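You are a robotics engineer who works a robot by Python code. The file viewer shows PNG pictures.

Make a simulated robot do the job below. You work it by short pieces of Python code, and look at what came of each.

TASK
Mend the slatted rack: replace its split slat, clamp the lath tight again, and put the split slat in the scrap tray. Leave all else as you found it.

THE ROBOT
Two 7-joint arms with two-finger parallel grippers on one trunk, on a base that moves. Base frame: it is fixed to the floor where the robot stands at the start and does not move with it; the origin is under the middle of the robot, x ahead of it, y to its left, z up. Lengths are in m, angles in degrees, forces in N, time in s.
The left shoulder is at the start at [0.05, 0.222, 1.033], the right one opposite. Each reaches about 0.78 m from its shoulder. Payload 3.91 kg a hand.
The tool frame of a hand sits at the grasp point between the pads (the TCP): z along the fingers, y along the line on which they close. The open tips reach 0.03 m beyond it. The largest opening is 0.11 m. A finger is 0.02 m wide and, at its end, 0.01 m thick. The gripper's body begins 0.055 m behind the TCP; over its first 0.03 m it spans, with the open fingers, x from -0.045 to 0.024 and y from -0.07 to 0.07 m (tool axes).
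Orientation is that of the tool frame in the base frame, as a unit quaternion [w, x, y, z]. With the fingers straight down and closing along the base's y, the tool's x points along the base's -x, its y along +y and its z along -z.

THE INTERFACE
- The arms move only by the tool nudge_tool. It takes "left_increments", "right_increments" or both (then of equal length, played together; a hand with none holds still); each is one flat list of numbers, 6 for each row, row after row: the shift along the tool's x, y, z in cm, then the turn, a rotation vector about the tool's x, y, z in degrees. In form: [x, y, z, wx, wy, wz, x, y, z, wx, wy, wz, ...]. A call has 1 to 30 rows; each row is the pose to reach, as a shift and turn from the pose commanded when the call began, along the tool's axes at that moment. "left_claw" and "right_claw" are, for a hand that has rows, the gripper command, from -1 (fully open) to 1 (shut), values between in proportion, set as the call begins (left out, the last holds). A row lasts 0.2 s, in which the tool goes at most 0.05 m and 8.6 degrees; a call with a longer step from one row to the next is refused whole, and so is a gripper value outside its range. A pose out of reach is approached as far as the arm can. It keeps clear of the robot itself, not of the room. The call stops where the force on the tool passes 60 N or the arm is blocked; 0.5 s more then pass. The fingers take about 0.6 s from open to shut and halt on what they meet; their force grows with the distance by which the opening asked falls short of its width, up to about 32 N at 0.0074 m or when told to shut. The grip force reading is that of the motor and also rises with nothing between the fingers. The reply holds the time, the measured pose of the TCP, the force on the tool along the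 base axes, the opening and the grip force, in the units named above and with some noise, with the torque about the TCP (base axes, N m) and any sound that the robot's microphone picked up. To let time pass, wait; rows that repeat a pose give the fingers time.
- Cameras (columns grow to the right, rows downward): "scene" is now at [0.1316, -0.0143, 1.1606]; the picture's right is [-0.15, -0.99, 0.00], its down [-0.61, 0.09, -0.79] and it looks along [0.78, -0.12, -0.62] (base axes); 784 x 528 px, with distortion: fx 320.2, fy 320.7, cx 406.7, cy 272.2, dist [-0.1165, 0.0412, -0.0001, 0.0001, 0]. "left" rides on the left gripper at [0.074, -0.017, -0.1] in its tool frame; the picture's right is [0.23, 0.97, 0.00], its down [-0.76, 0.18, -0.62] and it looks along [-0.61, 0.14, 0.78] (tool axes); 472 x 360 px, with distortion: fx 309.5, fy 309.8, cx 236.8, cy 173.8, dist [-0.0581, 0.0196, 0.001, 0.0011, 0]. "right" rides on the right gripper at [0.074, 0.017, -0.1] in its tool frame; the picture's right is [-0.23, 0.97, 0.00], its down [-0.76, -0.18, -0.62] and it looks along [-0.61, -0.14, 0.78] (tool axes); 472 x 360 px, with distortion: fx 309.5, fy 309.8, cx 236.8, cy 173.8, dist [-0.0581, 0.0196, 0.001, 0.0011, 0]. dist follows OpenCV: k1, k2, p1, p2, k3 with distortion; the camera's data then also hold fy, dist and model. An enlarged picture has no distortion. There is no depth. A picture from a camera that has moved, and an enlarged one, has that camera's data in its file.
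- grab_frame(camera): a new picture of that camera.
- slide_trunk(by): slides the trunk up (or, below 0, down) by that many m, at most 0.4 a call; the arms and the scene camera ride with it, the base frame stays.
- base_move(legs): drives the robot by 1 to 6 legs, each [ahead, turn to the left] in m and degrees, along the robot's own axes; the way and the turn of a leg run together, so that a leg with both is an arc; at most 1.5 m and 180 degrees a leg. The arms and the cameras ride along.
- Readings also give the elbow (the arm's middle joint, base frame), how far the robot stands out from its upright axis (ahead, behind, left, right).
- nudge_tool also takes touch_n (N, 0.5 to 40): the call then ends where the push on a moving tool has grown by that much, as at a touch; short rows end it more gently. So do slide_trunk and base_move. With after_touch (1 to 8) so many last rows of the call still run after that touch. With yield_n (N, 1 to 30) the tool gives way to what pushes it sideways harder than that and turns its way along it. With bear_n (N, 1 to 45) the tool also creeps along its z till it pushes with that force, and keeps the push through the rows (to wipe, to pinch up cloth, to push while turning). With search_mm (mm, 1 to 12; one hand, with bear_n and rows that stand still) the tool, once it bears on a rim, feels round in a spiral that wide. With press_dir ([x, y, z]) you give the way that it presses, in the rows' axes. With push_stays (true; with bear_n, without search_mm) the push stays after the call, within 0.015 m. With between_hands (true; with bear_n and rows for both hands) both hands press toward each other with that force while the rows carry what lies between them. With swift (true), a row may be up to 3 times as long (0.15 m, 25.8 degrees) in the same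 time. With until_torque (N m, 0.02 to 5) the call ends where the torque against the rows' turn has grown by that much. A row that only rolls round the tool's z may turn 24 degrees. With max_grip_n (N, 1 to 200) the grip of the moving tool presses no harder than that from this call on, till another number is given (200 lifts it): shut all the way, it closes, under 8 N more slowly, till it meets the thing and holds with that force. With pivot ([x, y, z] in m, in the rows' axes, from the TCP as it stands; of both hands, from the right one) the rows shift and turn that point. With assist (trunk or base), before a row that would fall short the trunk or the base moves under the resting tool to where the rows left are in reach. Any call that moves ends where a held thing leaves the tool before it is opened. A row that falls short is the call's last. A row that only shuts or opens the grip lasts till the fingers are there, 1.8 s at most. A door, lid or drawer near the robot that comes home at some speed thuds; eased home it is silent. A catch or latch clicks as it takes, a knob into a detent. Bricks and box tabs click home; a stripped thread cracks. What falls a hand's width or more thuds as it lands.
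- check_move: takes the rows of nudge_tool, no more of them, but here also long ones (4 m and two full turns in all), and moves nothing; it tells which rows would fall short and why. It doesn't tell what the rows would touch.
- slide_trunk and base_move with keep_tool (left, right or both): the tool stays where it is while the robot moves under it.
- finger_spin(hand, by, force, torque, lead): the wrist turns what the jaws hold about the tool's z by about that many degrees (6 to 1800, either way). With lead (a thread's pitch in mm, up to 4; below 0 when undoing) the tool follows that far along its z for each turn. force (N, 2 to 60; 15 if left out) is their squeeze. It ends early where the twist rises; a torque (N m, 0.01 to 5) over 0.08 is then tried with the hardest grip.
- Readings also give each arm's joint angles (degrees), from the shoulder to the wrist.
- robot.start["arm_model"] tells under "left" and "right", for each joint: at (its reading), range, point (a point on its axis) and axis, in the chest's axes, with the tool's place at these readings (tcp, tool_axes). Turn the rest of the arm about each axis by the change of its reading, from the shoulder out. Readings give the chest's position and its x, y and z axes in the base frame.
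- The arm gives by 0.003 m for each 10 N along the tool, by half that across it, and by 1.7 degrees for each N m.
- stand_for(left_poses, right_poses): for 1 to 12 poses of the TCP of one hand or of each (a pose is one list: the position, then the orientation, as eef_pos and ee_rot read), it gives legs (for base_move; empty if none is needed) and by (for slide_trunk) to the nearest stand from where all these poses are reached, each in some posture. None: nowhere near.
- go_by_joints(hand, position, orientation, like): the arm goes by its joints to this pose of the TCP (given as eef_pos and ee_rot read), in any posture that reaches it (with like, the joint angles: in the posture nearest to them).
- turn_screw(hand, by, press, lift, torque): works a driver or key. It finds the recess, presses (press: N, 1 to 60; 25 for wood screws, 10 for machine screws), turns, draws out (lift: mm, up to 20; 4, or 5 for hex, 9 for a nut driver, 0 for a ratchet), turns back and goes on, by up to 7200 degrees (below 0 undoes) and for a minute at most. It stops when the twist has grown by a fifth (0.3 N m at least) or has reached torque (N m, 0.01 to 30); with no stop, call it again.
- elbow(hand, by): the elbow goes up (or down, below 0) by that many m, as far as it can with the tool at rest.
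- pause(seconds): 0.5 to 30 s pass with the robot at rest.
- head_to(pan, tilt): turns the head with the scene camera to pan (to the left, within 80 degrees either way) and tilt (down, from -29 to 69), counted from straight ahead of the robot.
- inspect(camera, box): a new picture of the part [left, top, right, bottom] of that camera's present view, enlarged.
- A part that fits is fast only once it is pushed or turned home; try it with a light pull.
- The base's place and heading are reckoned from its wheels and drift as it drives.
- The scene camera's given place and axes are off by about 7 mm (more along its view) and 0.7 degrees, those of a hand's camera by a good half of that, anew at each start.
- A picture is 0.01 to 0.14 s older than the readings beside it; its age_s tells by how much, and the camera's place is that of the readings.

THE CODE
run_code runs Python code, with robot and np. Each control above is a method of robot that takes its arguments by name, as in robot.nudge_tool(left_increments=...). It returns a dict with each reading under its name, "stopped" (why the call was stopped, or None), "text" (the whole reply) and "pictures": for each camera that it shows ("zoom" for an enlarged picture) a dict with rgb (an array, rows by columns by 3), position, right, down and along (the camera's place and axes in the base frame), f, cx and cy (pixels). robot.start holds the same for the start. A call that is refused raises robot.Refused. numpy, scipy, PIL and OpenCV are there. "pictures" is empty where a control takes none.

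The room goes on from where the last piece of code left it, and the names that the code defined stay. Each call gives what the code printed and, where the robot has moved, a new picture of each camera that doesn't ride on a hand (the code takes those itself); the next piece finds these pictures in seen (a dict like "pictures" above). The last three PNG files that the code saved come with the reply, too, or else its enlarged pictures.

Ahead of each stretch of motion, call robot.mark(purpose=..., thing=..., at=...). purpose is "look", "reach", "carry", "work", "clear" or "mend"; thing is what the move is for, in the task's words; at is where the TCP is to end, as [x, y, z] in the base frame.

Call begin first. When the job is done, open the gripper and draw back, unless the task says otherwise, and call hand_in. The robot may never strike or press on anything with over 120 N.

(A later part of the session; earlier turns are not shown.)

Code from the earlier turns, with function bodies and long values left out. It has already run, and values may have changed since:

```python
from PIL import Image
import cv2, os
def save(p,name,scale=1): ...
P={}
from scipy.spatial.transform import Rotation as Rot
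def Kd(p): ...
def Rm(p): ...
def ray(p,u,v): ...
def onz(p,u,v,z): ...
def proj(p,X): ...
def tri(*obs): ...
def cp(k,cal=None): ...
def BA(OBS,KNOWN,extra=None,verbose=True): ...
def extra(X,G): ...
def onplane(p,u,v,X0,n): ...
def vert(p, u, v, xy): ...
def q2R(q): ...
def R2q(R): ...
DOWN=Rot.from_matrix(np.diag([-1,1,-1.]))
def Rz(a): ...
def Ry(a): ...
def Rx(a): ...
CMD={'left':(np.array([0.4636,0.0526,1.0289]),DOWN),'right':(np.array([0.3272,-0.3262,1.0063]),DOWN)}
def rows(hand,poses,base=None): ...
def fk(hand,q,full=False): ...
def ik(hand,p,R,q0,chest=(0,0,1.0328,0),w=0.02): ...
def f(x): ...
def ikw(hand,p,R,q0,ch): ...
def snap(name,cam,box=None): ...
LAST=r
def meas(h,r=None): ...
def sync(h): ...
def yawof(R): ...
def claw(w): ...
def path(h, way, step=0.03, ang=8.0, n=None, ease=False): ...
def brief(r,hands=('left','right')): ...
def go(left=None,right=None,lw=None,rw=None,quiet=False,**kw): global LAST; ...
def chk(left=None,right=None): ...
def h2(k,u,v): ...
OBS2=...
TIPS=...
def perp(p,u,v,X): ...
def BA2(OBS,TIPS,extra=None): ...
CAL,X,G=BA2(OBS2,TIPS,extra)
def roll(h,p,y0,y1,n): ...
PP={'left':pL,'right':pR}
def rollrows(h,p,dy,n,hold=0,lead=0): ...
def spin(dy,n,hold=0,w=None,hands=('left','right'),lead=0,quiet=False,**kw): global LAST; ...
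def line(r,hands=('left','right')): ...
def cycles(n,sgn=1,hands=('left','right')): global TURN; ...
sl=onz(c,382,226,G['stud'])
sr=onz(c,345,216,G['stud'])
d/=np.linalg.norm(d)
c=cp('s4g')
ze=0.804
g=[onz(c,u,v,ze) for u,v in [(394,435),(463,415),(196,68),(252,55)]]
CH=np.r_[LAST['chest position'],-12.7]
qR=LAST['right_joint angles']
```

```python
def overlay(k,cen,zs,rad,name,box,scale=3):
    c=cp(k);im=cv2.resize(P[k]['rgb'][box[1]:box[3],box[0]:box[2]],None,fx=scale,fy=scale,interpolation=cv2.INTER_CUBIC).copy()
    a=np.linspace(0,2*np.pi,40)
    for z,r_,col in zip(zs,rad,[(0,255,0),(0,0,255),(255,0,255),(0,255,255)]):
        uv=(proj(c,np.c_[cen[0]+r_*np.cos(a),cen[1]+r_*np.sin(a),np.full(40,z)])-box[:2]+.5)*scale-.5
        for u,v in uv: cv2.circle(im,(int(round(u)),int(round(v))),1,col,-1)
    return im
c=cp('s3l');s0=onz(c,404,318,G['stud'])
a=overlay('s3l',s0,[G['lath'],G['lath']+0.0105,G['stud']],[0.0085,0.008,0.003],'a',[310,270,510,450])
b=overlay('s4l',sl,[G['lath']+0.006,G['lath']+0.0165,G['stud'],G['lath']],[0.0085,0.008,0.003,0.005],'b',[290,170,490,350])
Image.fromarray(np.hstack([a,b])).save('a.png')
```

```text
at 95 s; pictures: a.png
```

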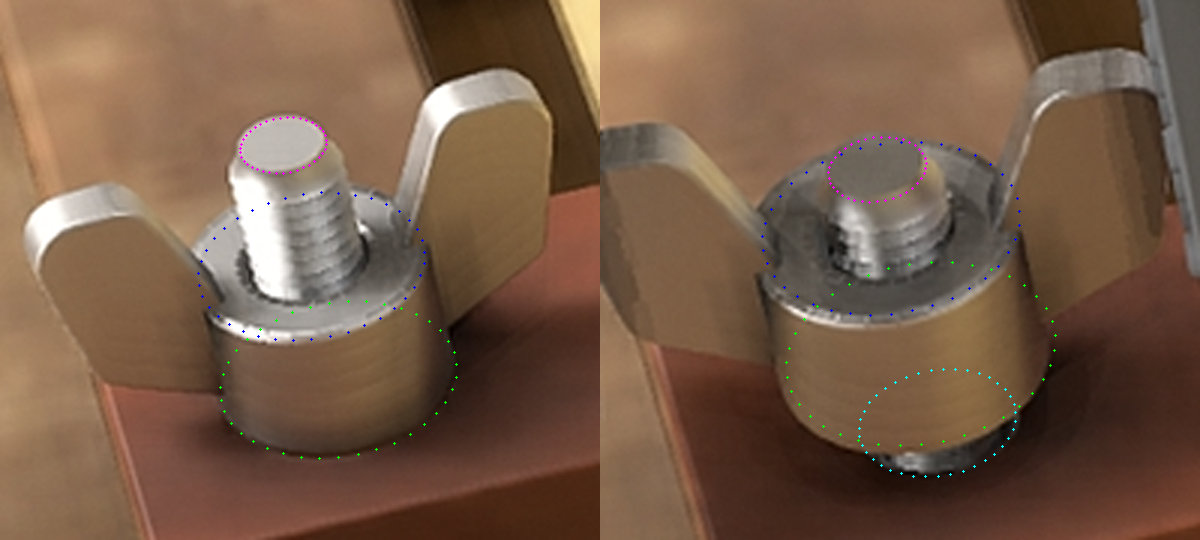

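```python
t=np.array(Image.open('t.png'));print(t.shape,os.listdir('.'))
rowsim=[]
for j in range(2):
    rowsim.append(np.hstack([cv2.resize(t[j*130+20:j*130+80,i*170+55:i*170+115],None,fx=3,fy=3,interpolation=cv2.INTER_CUBIC) for i in range(8)]))
Image.fromarray(np.vstack(rowsim)).save('c.png')
snap('a','left',[190,100,270,160]);save(P['a'],'a.png');snap('b','right',[205,100,285,160]);save(P['b'],'b.png')
```

```text
(260, 1360, 3) ['now.json', '.link', 'R2.png', 't.png', '.new', 'a.png', 'R0.png', '.mark', 'c.png', 'L1.png', '.shown', 'z1.png', 'printed.txt', 'pics', 'R1.png', 'L0.png', 'L2.png', 'b.png']
at 95 s; pictures: c.png, a.png, b.png
```

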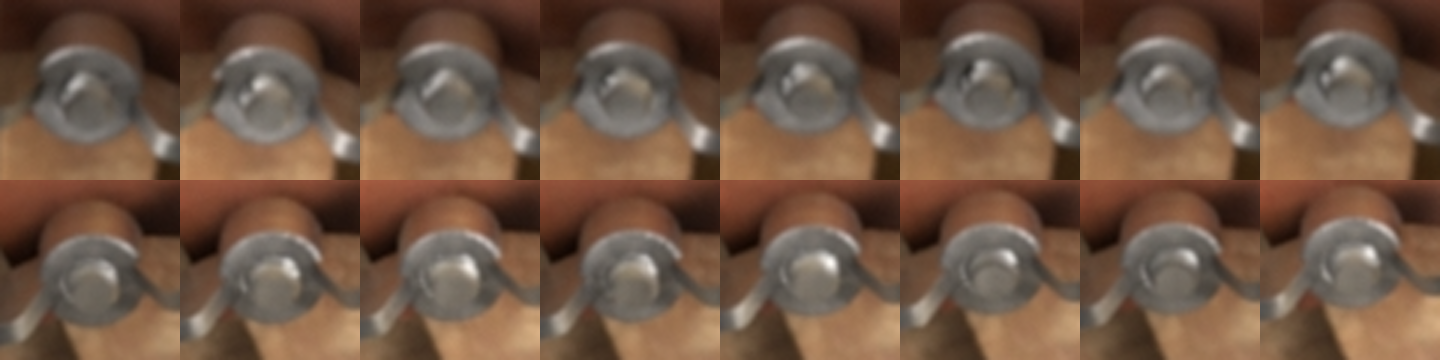

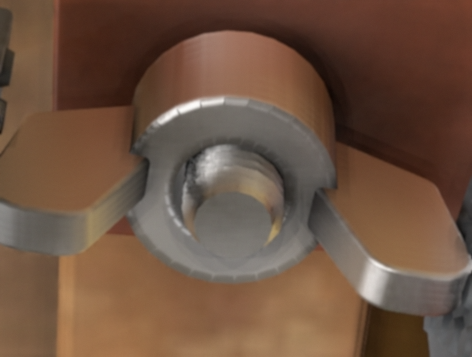

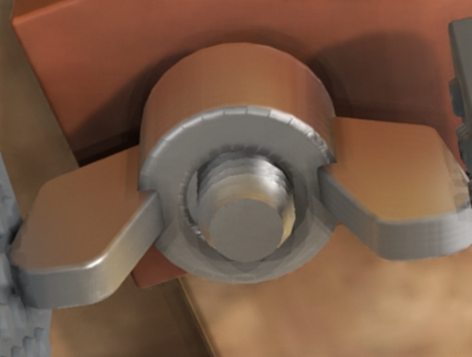

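```python
RY=-2.15
gfront=(g[0]+g[1])/2; ax=Rz(RY).apply([1,0,0]); lat=Rz(RY).apply([0,1,0])
gp=gfront+ax*0.045
RLs=Rz(180+RY)*DOWN
def RRl(yaw,lean): return Rz(RY)*Rx(lean)*Rz(yaw-RY)*DOWN
pl=CMD['left'][0];pr=CMD['right'][0]
hovR=np.array([0.5543,-0.335,0.866]);hovL=np.array([gp[0],gp[1],0.853])
N=16
R=[(pr,CMD['right'][1])];L=[(pl,CMD['left'][1])]
sm=lambda u:(lambda t:t*t*(3-2*t))(np.clip(u,0,1))
for i in range(1,N):
    u=i/(N-1)
    yaw=-10+(RY-270+10)*np.clip(u/0.85,0,1)
    s=sm((u-0.35)/0.6)
    p=pr+(hovR-pr)*s; p[2]=pr[2]+0.025*sm(u/0.35)+(hovR[2]-pr[2]-0.025)*sm((u-0.65)/0.35)
    R.append((p,RRl(yaw,25*sm((u-0.5)/0.5))))
    s=sm((u-0.3)/0.65)
    p=pl+(hovL-pl)*s; p[2]=pl[2]+0.024*sm(u/0.3)+(hovL[2]-pl[2]-0.024)*sm((u-0.55)/0.45)
    L.append((p,Rz(170+(10+RY)*s)*DOWN))
for a,b in zip(L,R): print(a[0],b[0],b[1].apply([0,0,1]).round(2),b[1].apply([1,0,0]).round(2))
print(max(np.degrees((a[1].inv()*b[1]).magnitude()) for a,b in zip(R,R[1:])))
chk(L+[(hovL-[0,0,0.026],RLs)],R+[(hovR-[0,0,0.028],R[-1][1])])
```

```text
[ 0.5625 -0.0898  0.8625] [ 0.5493 -0.4228  0.8598] [ 0.  0. -1.] [-0.98  0.17  0.  ]
[ 0.5625 -0.0898  0.8656] [ 0.5493 -0.4228  0.8622] [ 0.  0. -1.] [-0.86  0.51  0.  ]
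[ 0.5625 -0.0898  0.8726] [ 0.5493 -0.4228  0.868 ] [ 0.  0. -1.] [-0.63  0.78  0.  ]
[ 0.5625 -0.0898  0.8803] [ 0.5493 -0.4228  0.875 ] [ 0.  0. -1.] [-0.31  0.95  0.  ]
[ 0.5625 -0.0898  0.8857] [ 0.5493 -0.4228  0.8813] [ 0.  0. -1.] [0.04 1.   0.  ]
[ 0.562  -0.0907  0.8865] [ 0.5493 -0.4228  0.8847] [ 0.  0. -1.] [0.39 0.92 0.  ]
[ 0.5579 -0.0975  0.8865] [ 0.5494 -0.4211  0.8848] [ 0.  0. -1.] [0.69 0.73 0.  ]
[ 0.5507 -0.1097  0.8865] [ 0.5498 -0.4142  0.8848] [ 0.  0. -1.] [0.9  0.44 0.  ]
[ 0.5413 -0.1256  0.8865] [ 0.5504 -0.4033  0.8848] [ 0.    0.01 -1.  ] [1.  0.1 0. ]
[ 0.5306 -0.1437  0.8854] [ 0.5512 -0.3898  0.8848] [ 0.    0.05 -1.  ] [ 0.97 -0.26 -0.01]
[ 0.5195 -0.1623  0.881 ] [ 0.552  -0.3753  0.8847] [ 0.    0.11 -0.99] [ 0.81 -0.58 -0.06]
[ 0.5091 -0.18    0.8744] [ 0.5528 -0.3611  0.8822] [ 0.01  0.19 -0.98] [ 0.56 -0.82 -0.16]
[ 0.5001 -0.1951  0.867 ] [ 0.5535 -0.3487  0.8774] [ 0.01  0.28 -0.96] [ 0.23 -0.94 -0.27]
[ 0.4936 -0.2061  0.8601] [ 0.554  -0.3396  0.8721] [ 0.01  0.35 -0.94] [-0.04 -0.94 -0.35]
[ 0.4905 -0.2113  0.855 ] [ 0.5543 -0.3352  0.8678] [ 0.02  0.4  -0.92] [-0.03 -0.91 -0.4 ]
[ 0.4904 -0.2116  0.853 ] [ 0.5543 -0.335   0.866 ] [ 0.02  0.42 -0.91] [-0.03 -0.91 -0.42]
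21.141586418385963
right hand would fall short: row 10, 11, 12, 13, 14, 15, 16, 17 (row 10: joint 7 at its end (1 is at the shoulder); short by 0.007 m and 155.0 degrees; another posture of the arm reaches the last pose; with assist the robot looks for a place from which the rows are in reach)
at 95 s; pictures: scene
```

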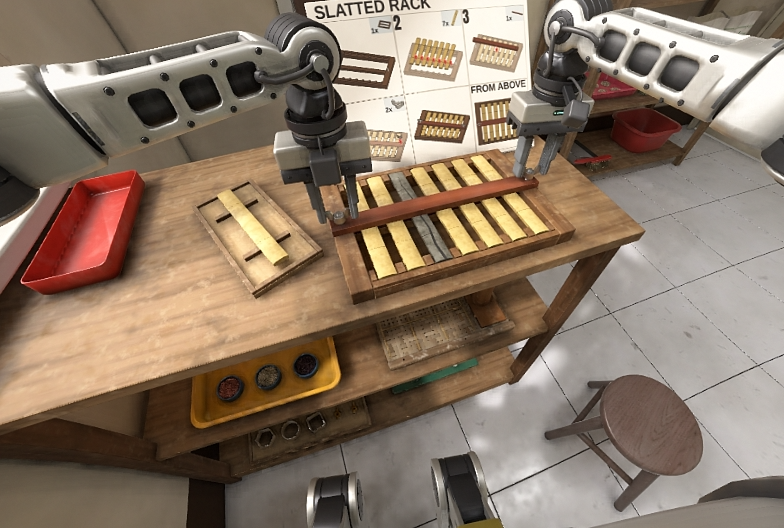

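```python
def rows(hand,poses,base=None):
    p0,R0=base or CMD[hand]; out=[]; prev=np.zeros(3)
    for p,R in poses:
        v=np.degrees((R0.inv()*R).as_rotvec()); n=np.linalg.norm(v)
        if n>1e-6:
            v2=v*(1-360/n)
            if np.linalg.norm(v2-prev)<np.linalg.norm(v-prev): v=v2
        prev=v
        out+=list(R0.inv().apply(np.array(p)-p0)*100)+list(v)
    return [float(x) for x in out]
print(np.array(rows('right',R)).reshape(-1,6).round(1))
t=chk(L+[(hovL-[0,0,0.026],RLs)],R+[(hovR-[0,0,0.028],R[-1][1])])
```

```text
[[  0.    0.    0.    0.    0.    0. ]
 [  0.    0.   -0.2   0.    0.   20.6]
 [  0.    0.   -0.8   0.    0.   41.1]
 [  0.    0.   -1.5   0.    0.   61.7]
 [  0.    0.   -2.1   0.    0.   82.2]
 [  0.    0.   -2.5   0.    0.  102.8]
 [  0.    0.2  -2.5   0.    0.  123.4]
 [  0.1   0.9  -2.5   0.    0.  143.9]
 [  0.2   1.9  -2.5   0.    0.5 164.5]
 [  0.4   3.3  -2.5   0.8   4.1 185. ]
 [  0.6   4.7  -2.5   4.2  11.2 205.2]
 [  0.7   6.1  -2.2  12.4  20.6 224.6]
 [  0.9   7.4  -1.8  27.2  31.1 242.5]
 [  1.    8.3  -1.2  46.1  40.1 253.3]
 [  1.    8.7  -0.8  52.7  46.  250.4]
 [  1.    8.7  -0.6  55.3  48.2 249.2]]
every row is in reach
at 95 s; pictures: scene
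```

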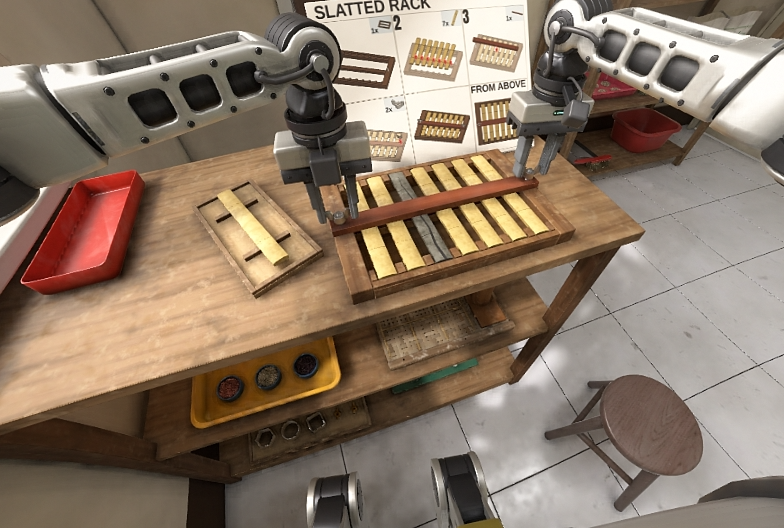

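```python
robot.mark(purpose="reach",thing="lath and split slat",at=[float(x) for x in hovL])
r=go([L[0]]+L,[R[0]]+R,lw=0.052,rw=0.052,swift=True)
snap('L5','left');snap('R5','right');save(P['L5'],'a.png',2);save(P['R5'],'b.png',2)
```

```text
t 99.5 stopped=None
 left p=[ 0.4896 -0.2122  0.8507] yaw=178.2 z=[ 0.006  0.002 -1.   ] F=[-1.4, -0.1, 0.3] T=[0.0, 0.0, 0.0] w=0.0521 g=0.0 j=[ 88  -8 -91  64 -92  89  83]
 right p=[ 0.5542 -0.3354  0.8674] yaw=87.7 z=[ 0.02   0.425 -0.905] F=[-0.6, 0.0, 0.4] T=[-0.05, 0.0, 0.0] w=0.0521 g=0.0 j=[ 74  38 -65  67 -83  92 106]
  >> left joints allow a turn about the tool's z of: [250.0, -90.0]
  >> right joints allow a turn about the tool's z of: [60.0, -270.0]
at 100 s; pictures: scene, a.png, b.png
```

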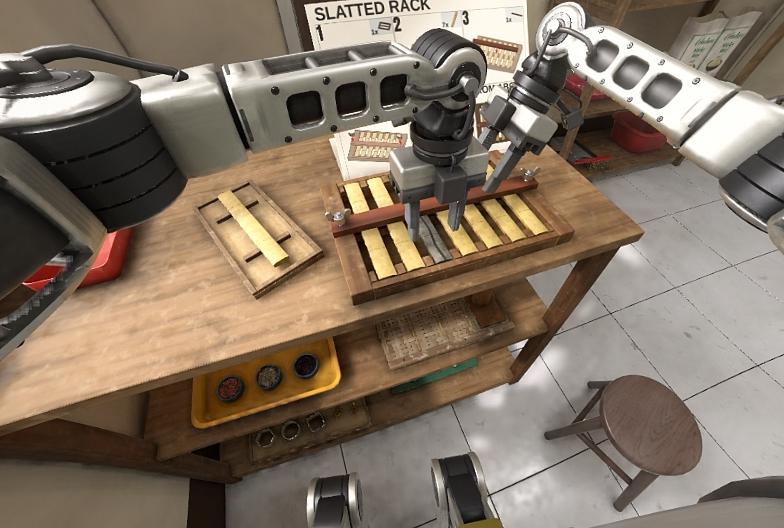

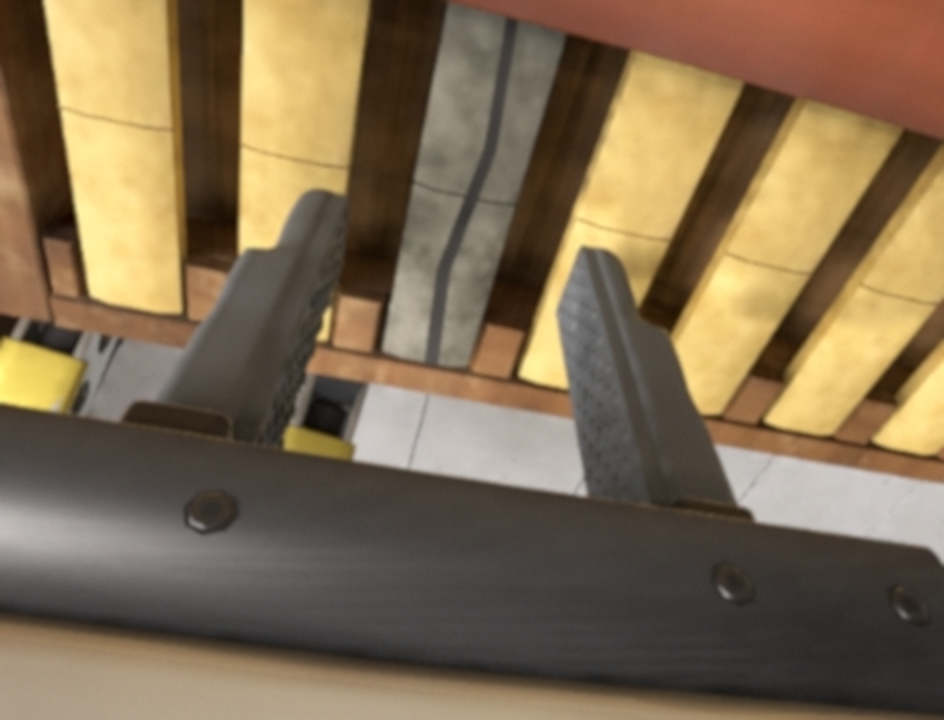

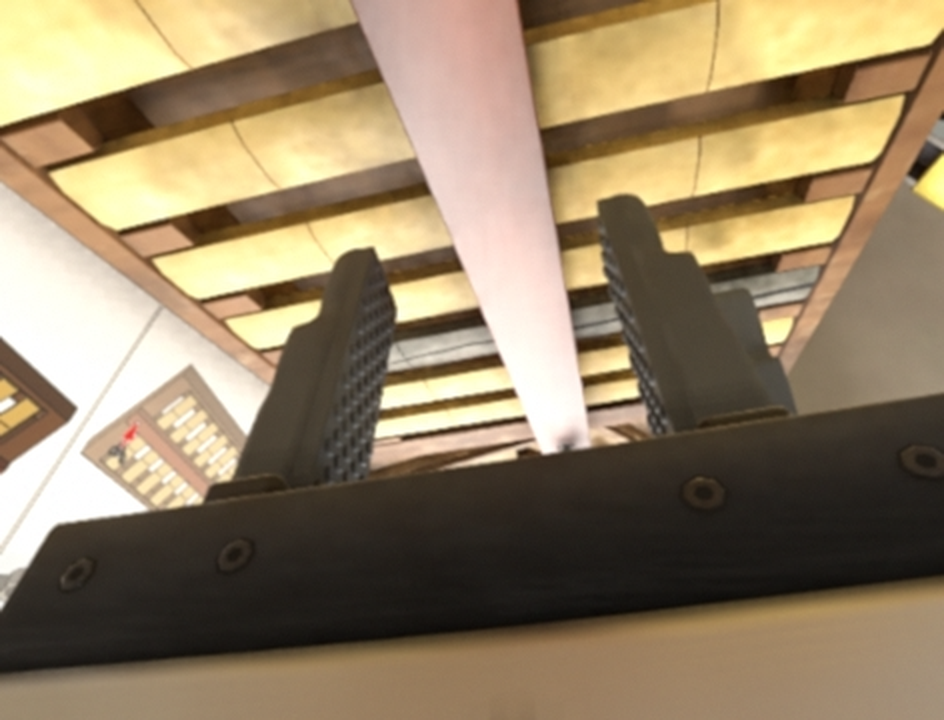

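```python
def at(k,u,v,z,s=2): return onz(cp(k),(u+.5)/s-.5,(v+.5)/s-.5,z)
e1=[at('R5',u,v,G['lath']) for u,v in [(352,0),(448,240),(538,450)]];e2=[at('R5',u,v,G['lath']) for u,v in [(518,0),(558,240),(587,430)]]
print(np.array(e1),np.array(e2))
for e in (e1,e2):
    e=np.array(e);c=np.polyfit(e[:,1],e[:,0],1);print(np.degrees(np.arctan(-c[0])),np.polyval(c,-0.325))
snap('L5a','left',[150,0,320,200]);save(P['L5a'],'a.png',2)
snap('s5','scene',[385,200,485,280]);save(P['s5'],'b.png')
```

```text
[[ 0.5673 -0.3807  0.8179]
 [ 0.5719 -0.3043  0.8179]
 [ 0.5814 -0.0863  0.8179]] [[ 0.538  -0.3709  0.8179]
 [ 0.5413 -0.2921  0.8179]
 [ 0.5498 -0.1084  0.8179]]
-2.6736383360105336 0.5703695663524732
-2.5738873946736005 0.5399630995370944
at 100 s; pictures: a.png, b.png
```

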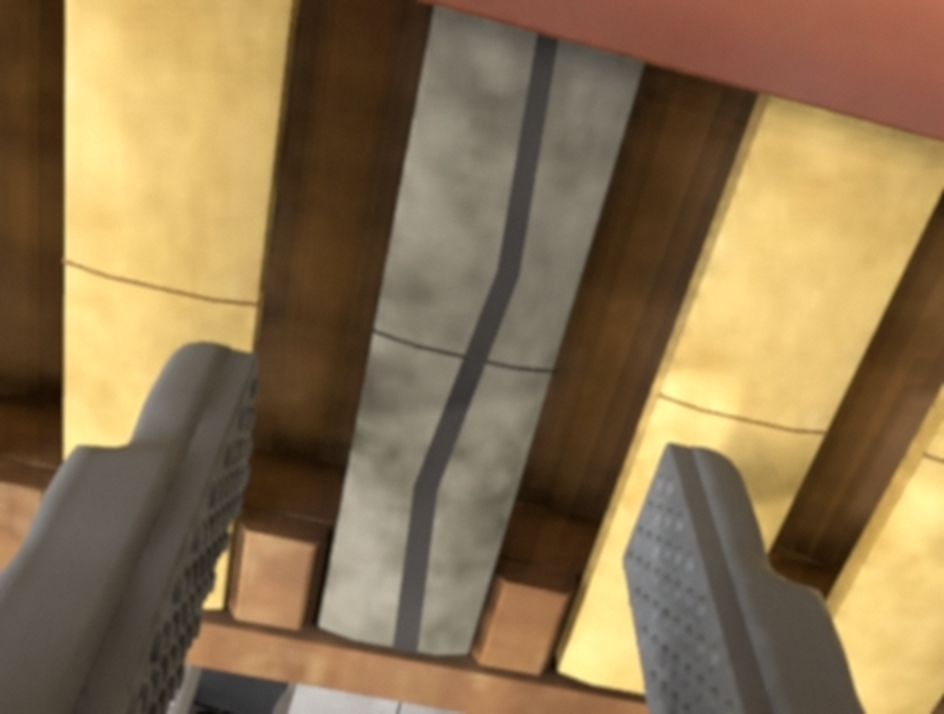

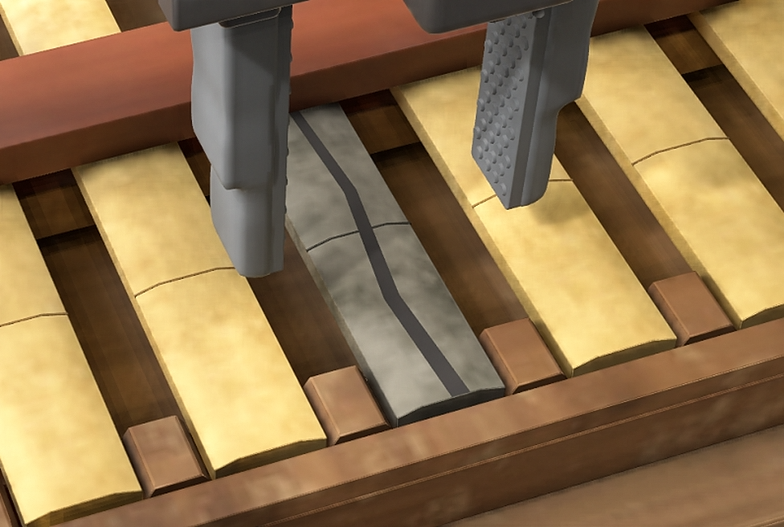

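```python
def T2(a,b): return tri((cp(a[0]),*h2(*a)[1:]),(cp(b[0]),*b[1:]))
pts={'FL':(('L5a',319,627),('s5',398,417)),'FR':(('L5a',470,655),('s5',504,387)),'nL':(('L5a',374,331),('s5',307,250)),'nR':(('L5a',554,370),('s5',410,224)),
'kink':(('L5a',425,487),('s5',392,299)),'4FL':(('L5a',558,673),('s5',573,370)),'4nL':(('L5a',659,396),('s5',474,205)),'2nR':(('L5a',258,303),('s5',237,268))}
for k,(a,b) in pts.items(): print(k,T2(a,b),at(a[0],a[1],a[2],0.804))
print(at('L5a',432,6,0.804),at('L5a',643,64,0.804))
print(CMD['left'][0],meas('left')[0],CMD['right'][0],meas('right')[0])
```

```text
FL (array([ 0.4444, -0.1968,  0.8071]), [0.0005, 0.0005]) [ 0.4417 -0.1972  0.804 ]
FR (array([ 0.4436, -0.2224,  0.8071]), [0.0009, 0.0009]) [ 0.4406 -0.2238  0.804 ]
nL (array([ 0.4979, -0.1985,  0.8072]), [0.0007, 0.0007]) [ 0.4962 -0.1991  0.804 ]
nR (array([ 0.4969, -0.2243,  0.8069]), [0.0007, 0.0007]) [ 0.4955 -0.2254  0.804 ]
kink (array([ 0.4754, -0.2096,  0.8085]), [0.0006, 0.0006]) [ 0.4726 -0.2104  0.804 ]
4FL (array([ 0.4424, -0.2384,  0.807 ]), [0.0006, 0.0006]) [ 0.4396 -0.2398  0.804 ]
4nL (array([ 0.4962, -0.2401,  0.8077]), [0.0003, 0.0003]) [ 0.4945 -0.2415  0.804 ]
2nR (array([ 0.4988, -0.182 ,  0.8068]), [0.0013, 0.0013]) [ 0.4971 -0.1828  0.804 ]
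[ 0.5375 -0.2003  0.804 ] [ 0.5364 -0.2265  0.804 ]
[ 0.4904 -0.2116  0.853 ] [ 0.4896 -0.2122  0.8507] [ 0.5543 -0.335   0.866 ] [ 0.5542 -0.3354  0.8674]
at 100 s; pictures: none, as the robot has not moved
```

```python
H5=LAST
OBS3=dict(OBS2)
for k,(a,b) in pts.items():
    if k!='kink': OBS3['g'+k]=('edge',[h2(*a),b])
TIPS3=TIPS+[('s5',506,209,'left',H5,-1,1),('s5',472,160,'left',H5,1,1),('s5',283,270,'left',H5,-1,-1),
 h2('L5a',256,354)+('left',H5,1,-1),h2('L5a',669,444)+('left',H5,1,1),h2('L5a',625,560)+('left',H5,-1,1)]
def extra3(X,G): return extra(X,G)+[(G['slat']-G['edge']-0.0015)/0.0003]
CAL0=CAL
CAL,X,G=BA2(OBS3,TIPS3,extra3);print(G)
```

```text
cost 81.60142620314035 tipgeo [ 0.6518  1.1941 -0.0079]
s [8.5317 1.3318 9.7876] [ 0.0382 -0.6261  0.2328]
l [ 3.71   -0.8676  4.453 ] [0.2311 0.0469 0.0779]
r [-2.8494 -0.8786 -3.8327] [-0.1827 -0.4355 -0.1262]
studL [ 0.5613 -0.0901  0.8393] [0.5, 0.4, 0.3, 0.5]
studR [ 0.5496 -0.4226  0.8392] [0.3, 0.3, 0.6, 0.7]
lathFL [ 0.5472 -0.0736  0.818 ] [0.3, 0.1, 0.2, 0.2]
lathRL [ 0.5766 -0.0748  0.818 ] [0.5, 0.4, 0.5]
lathFR [ 0.5338 -0.4379  0.818 ] [0.2, 0.4, 0.2]
lathRR [ 0.5641 -0.4391  0.818 ] [0.4, 0.2, 0.5]
rackRL [ 0.6866 -0.079   0.8045] [0.4, 0.0, 0.9]
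rackFR [ 0.4241 -0.4332  0.8044] [0.2, 0.2, 0.3]
rackFL [ 0.437  -0.0703  0.8043] [0.2]
rackRR [ 0.6729 -0.4418  0.8042] [0.4]
n7 [ 0.4928 -0.3801  0.8064] [0.2, 0.4]
n6 [ 0.4944 -0.3382  0.8065] [0.1, 0.2]
r1 [ 0.6178 -0.1315  0.8066] [0.0]
r2 [ 0.6162 -0.1742  0.8066] [1.1, 0.5, 0.4]
bFR [ 0.5437 -0.0515  0.7889] [0.1, 0.4, 0.3]
n5 [ 0.496  -0.297   0.8063] [0.6, 0.6]
gFL [ 0.4447 -0.1972  0.8057] [0.2, 0.2]
gFR [ 0.4438 -0.2229  0.8057] [0.5, 0.4]
gnL [ 0.4984 -0.1989  0.8057] [0.2, 0.2]
gnR [ 0.4974 -0.2248  0.8056] [0.2, 0.2]
g4FL [ 0.4426 -0.239   0.8057] [0.2, 0.2]
g4nL [ 0.4968 -0.2409  0.8058] [0.3, 0.4]
g2nR [ 0.4993 -0.1823  0.8056] [0.7, 0.7]
[0.9, 0.6, 0.2, 0.3, 0.2, 0.2, 1.9, 1.4, 2.4, 0.8, 0.4, 0.8, 0.7, 1.0, 0.9, 1.1, 0.7, 0.4, 0.1, 0.7, 0.5, 1.3, 0.9, 0.7, 0.8, 1.3, 1.6, 1.6]
{'board': np.float64(0.7889442591088835), 'edge': np.float64(0.8056175392983438), 'lath': np.float64(0.8180096244048534), 'side': np.float64(0.8043502042474956), 'slat': np.float64(0.8065618672820625), 'stud': np.float64(0.839272089297095)}
at 100 s; pictures: none, as the robot has not moved
```

```python
gL=np.array([0.4897,-0.2112,0.8285]);gR=np.array([0.5545,-0.335,0.8385])
RLs=Rz(180-2.1)*DOWN;RRs=CMD['right'][1]
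robot.mark(purpose="reach",thing="lath and split slat",at=[float(x) for x in gL])
L=path('left',[(np.r_[gL[:2],0.848],RLs),(gL,RLs)],n=6);R=path('right',[(gR,RRs)],n=6)
r=go(L,R,lw=0.033,rw=0.042,touch_n=4)
snap('L6a','left',[150,40,320,240]);save(P['L6a'],'a.png',2)
snap('s6','scene',[390,170,530,280]);save(P['s6'],'b.png')
snap('R6','right');save(P['R6'],'c.png',2)
```

```text
t 101.2 stopped=None
 left p=[ 0.4904 -0.2112  0.8276] yaw=178.2 z=[ 0.006  0.002 -1.   ] F=[0.5, 0.5, 0.3] T=[0.02, 0.01, 0.01] w=0.0333 g=0.1 j=[ 86  -8 -92  64 -93  87  83]
 right p=[ 0.5542 -0.3351  0.84  ] yaw=87.7 z=[ 0.018  0.426 -0.905] F=[-1.1, -0.3, -0.6] T=[-0.02, -0.01, -0.02] w=0.0421 g=0.0 j=[ 72  38 -66  66 -84  89 105]
  >> left joints allow a turn about the tool's z of: [250.0, -90.0]
  >> right joints allow a turn about the tool's z of: [70.0, -270.0]
at 101 s; pictures: scene, a.png, b.png, c.png
```

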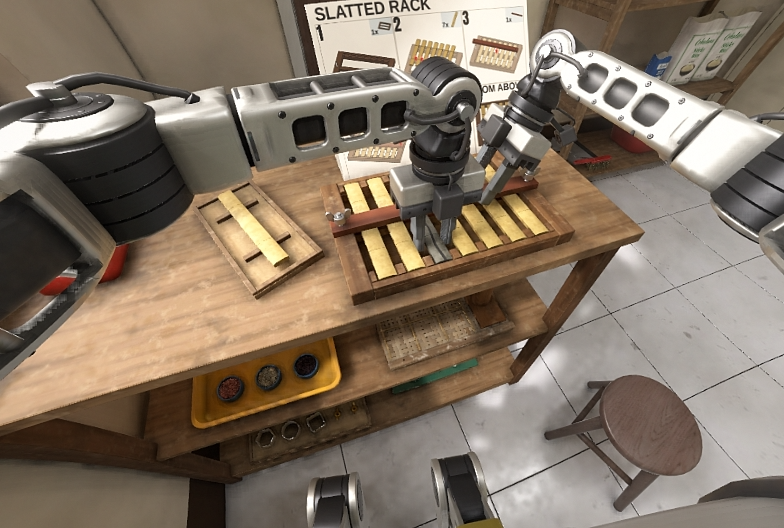

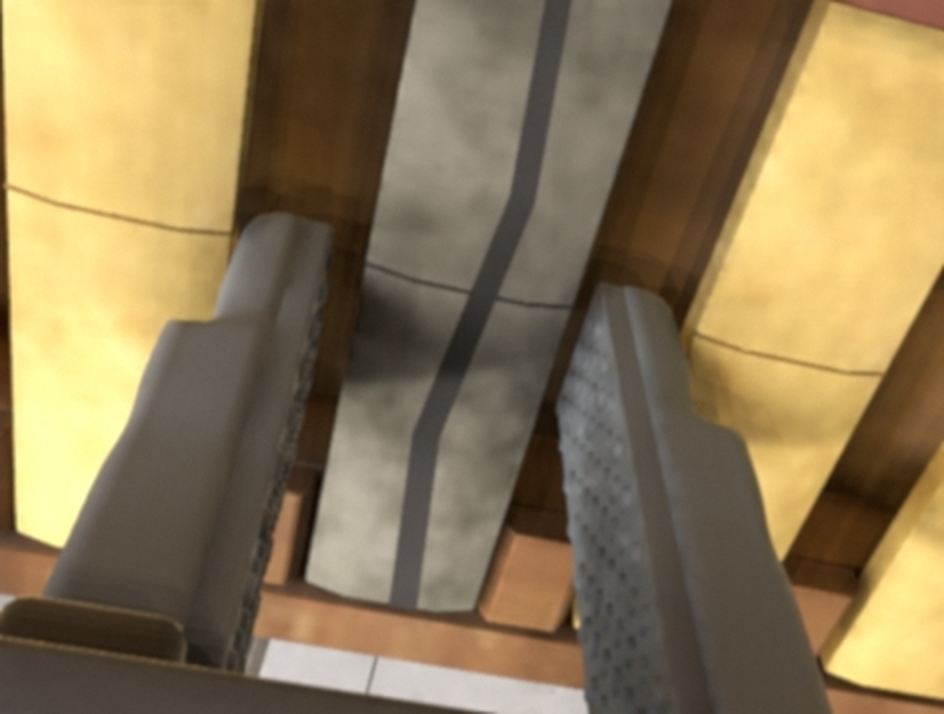

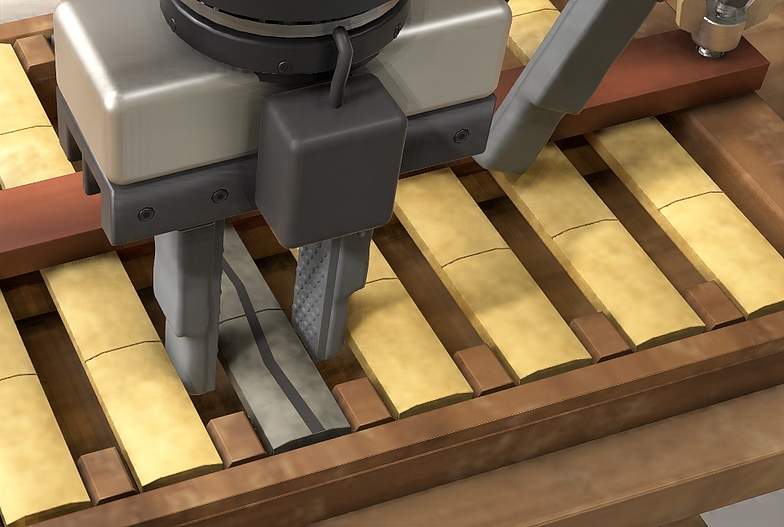

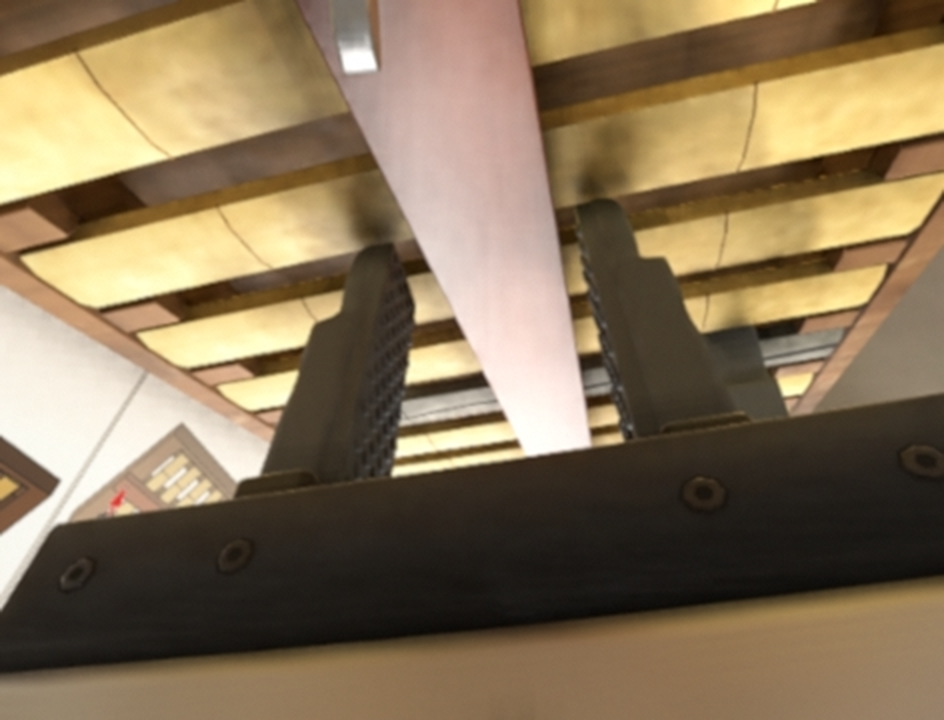

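```python
gR=gR+[0,0,-0.0007]
r=go([(gL,RLs)]*3,[(gR,RRs)]*3,lw=0,rw=0)
GRIP0=r
snap('L7','left');snap('L7a','left',[150,40,320,240]);save(P['L7a'],'a.png',2)
snap('R7','right');save(P['R7'],'c.png',2)
```

```text
t 102.1 stopped=None
 left p=[ 0.4904 -0.2112  0.8274] yaw=178.2 z=[ 0.008  0.002 -1.   ] F=[-0.7, -0.7, 0.3] T=[-0.01, -0.01, 0.01] w=0.0249 g=31.8 j=[ 86  -8 -92  64 -93  86  83]
 right p=[ 0.5541 -0.335   0.84  ] yaw=87.7 z=[ 0.018  0.426 -0.905] F=[-0.9, 0.2, -0.3] T=[-0.04, 0.07, 0.09] w=0.0295 g=31.8 j=[ 72  38 -66  66 -84  90 105]
  >> left joints allow a turn about the tool's z of: [250.0, -90.0]
  >> right joints allow a turn about the tool's z of: [70.0, -270.0]
at 102 s; pictures: scene, a.png, c.png
```

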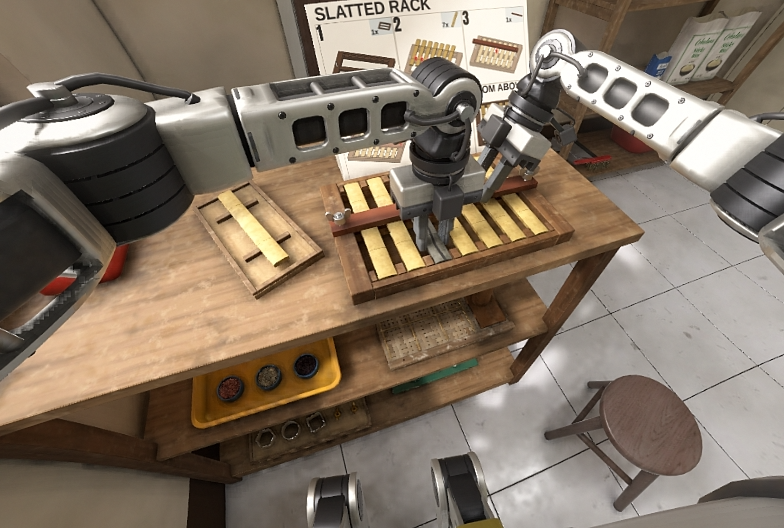

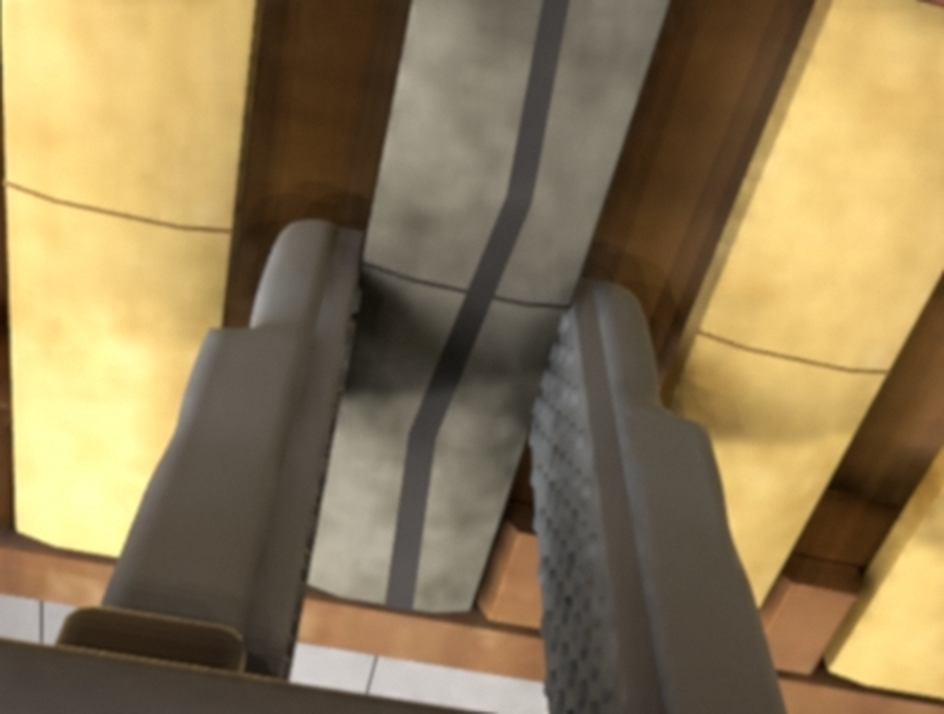

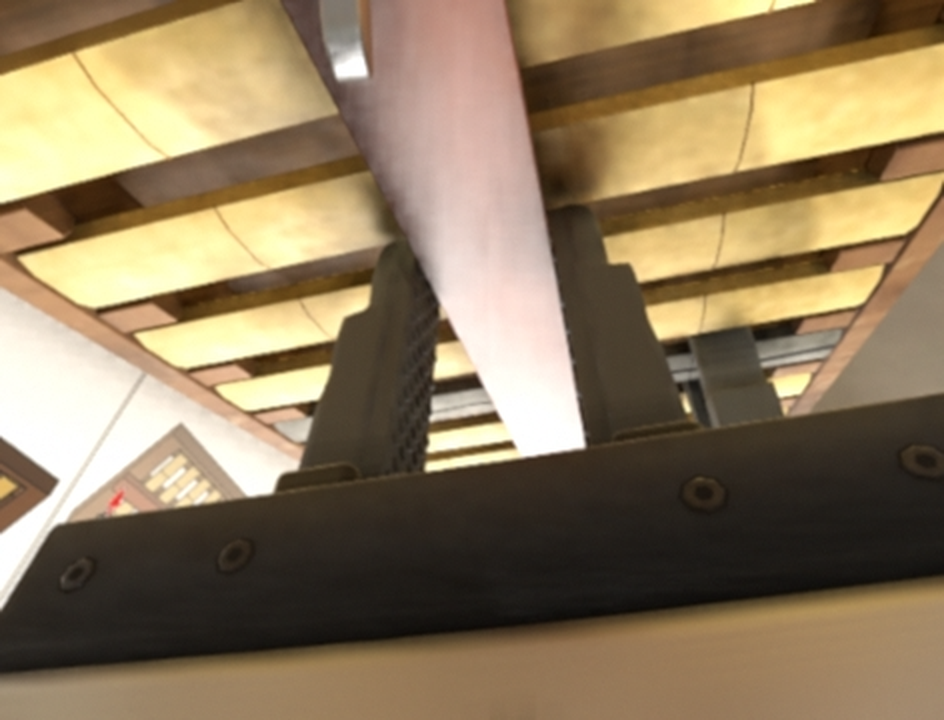

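```python
gR1=gR+[-0.0014,0,0.001];upR=gR+[-0.0014,0,0.014]
robot.mark(purpose="work",thing="lath",at=[float(x) for x in upR])
r=go(None,[(gR1,RRs)]+[(gR1+(upR-gR1)*(i+1)/4,RRs) for i in range(4)],touch_n=5)
snap('s8l','scene',[315,185,405,250]);save(P['s8l'],'a.png')
snap('s8r','scene',[470,150,560,215]);save(P['s8r'],'b.png')
snap('R8','right');save(P['R8'],'c.png',2)
```

```text
t 103.5 stopped=None
 right p=[ 0.5546 -0.3343  0.8531] yaw=87.7 z=[ 0.018  0.424 -0.906] F=[0.6, -0.7, -2.2] T=[-0.12, 0.02, 0.03] w=0.0295 g=32.6 j=[ 73  38 -65  67 -83  91 106]
  >> right joints allow a turn about the tool's z of: [60.0, -270.0]
at 104 s; pictures: scene, a.png, b.png, c.png
```

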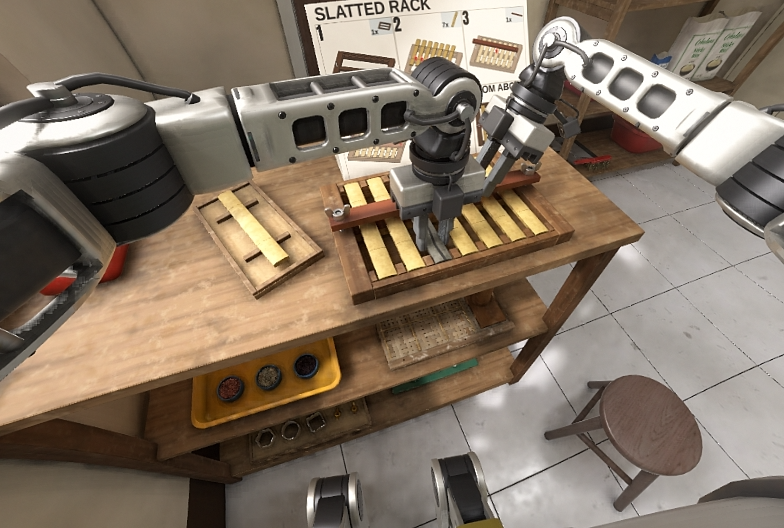

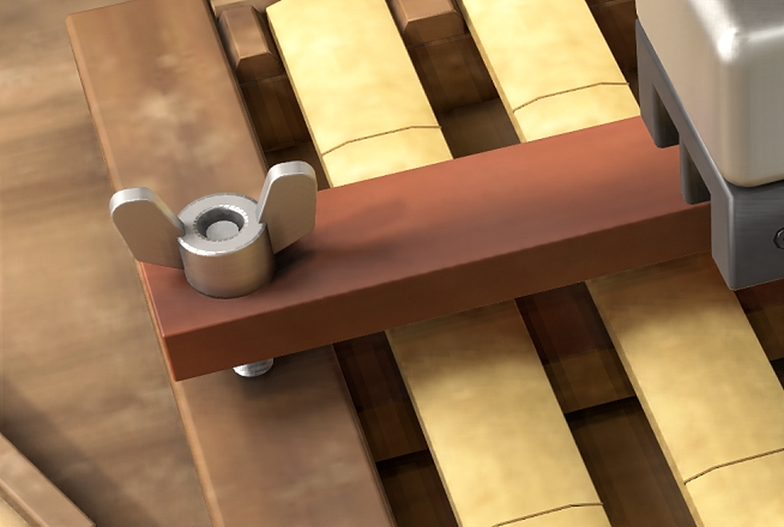

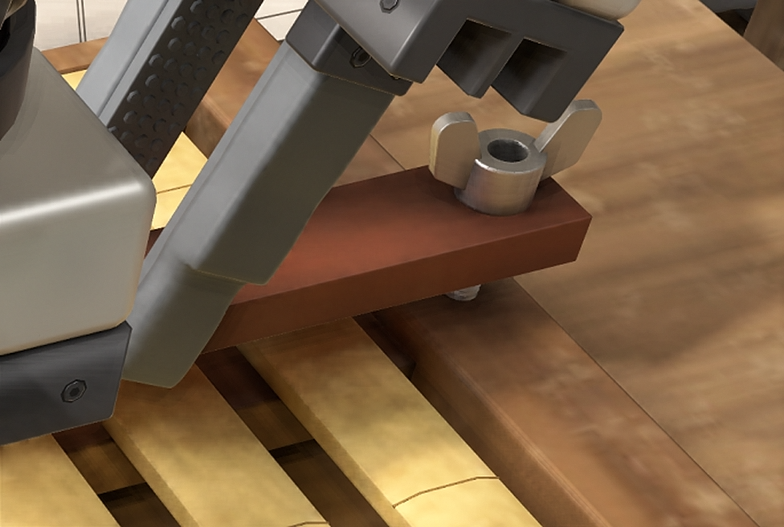

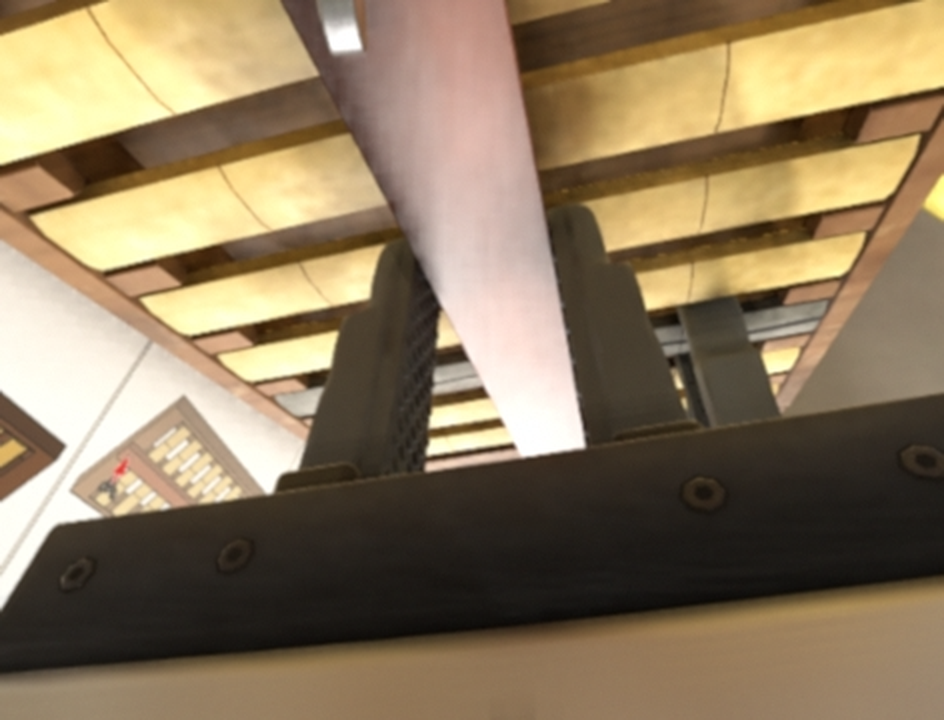

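```python
print(vert(cp('s8l'),162,337,[0.550,-0.0732]),vert(cp('s8r'),592,216,[0.536,-0.4375]))
ax=Rz(-2.1).apply([1,0,0]);lat=Rz(-2.1).apply([0,1,0])
def tilt(a): return Rot.from_rotvec(lat*np.radians(a))   # + : rear end down
upL=gL+[0,0,0.0095]-ax*0.0005;RLt=tilt(0.6)*RLs
robot.mark(purpose="carry",thing="split slat",at=[0.49,0.12,0.815])
r=go(path('left',[(upL,RLt)],n=3),touch_n=4)
snap('a','scene',[390,170,530,280]);save(P['a'],'a.png')
snap('R9','right');save(P['R9'],'c.png',2)
snap('b','right',[100,160,220,240]);save(P['b'],'b.png',2)
```

```text
[ 0.55   -0.0732  0.8294] [ 0.5358 -0.4376  0.8314]
t 104.5 stopped=None
 left p=[ 0.4895 -0.2108  0.8371] yaw=178.3 z=[-0.006 -0.004 -1.   ] F=[0.4, 0.3, -1.7] T=[0.01, 0.01, 0.0] w=0.0249 g=31.7 j=[ 87  -8 -92  64 -92  87  83]
  >> left joints allow a turn about the tool's z of: [250.0, -90.0]
at 104 s; pictures: scene, a.png, c.png, b.png
```

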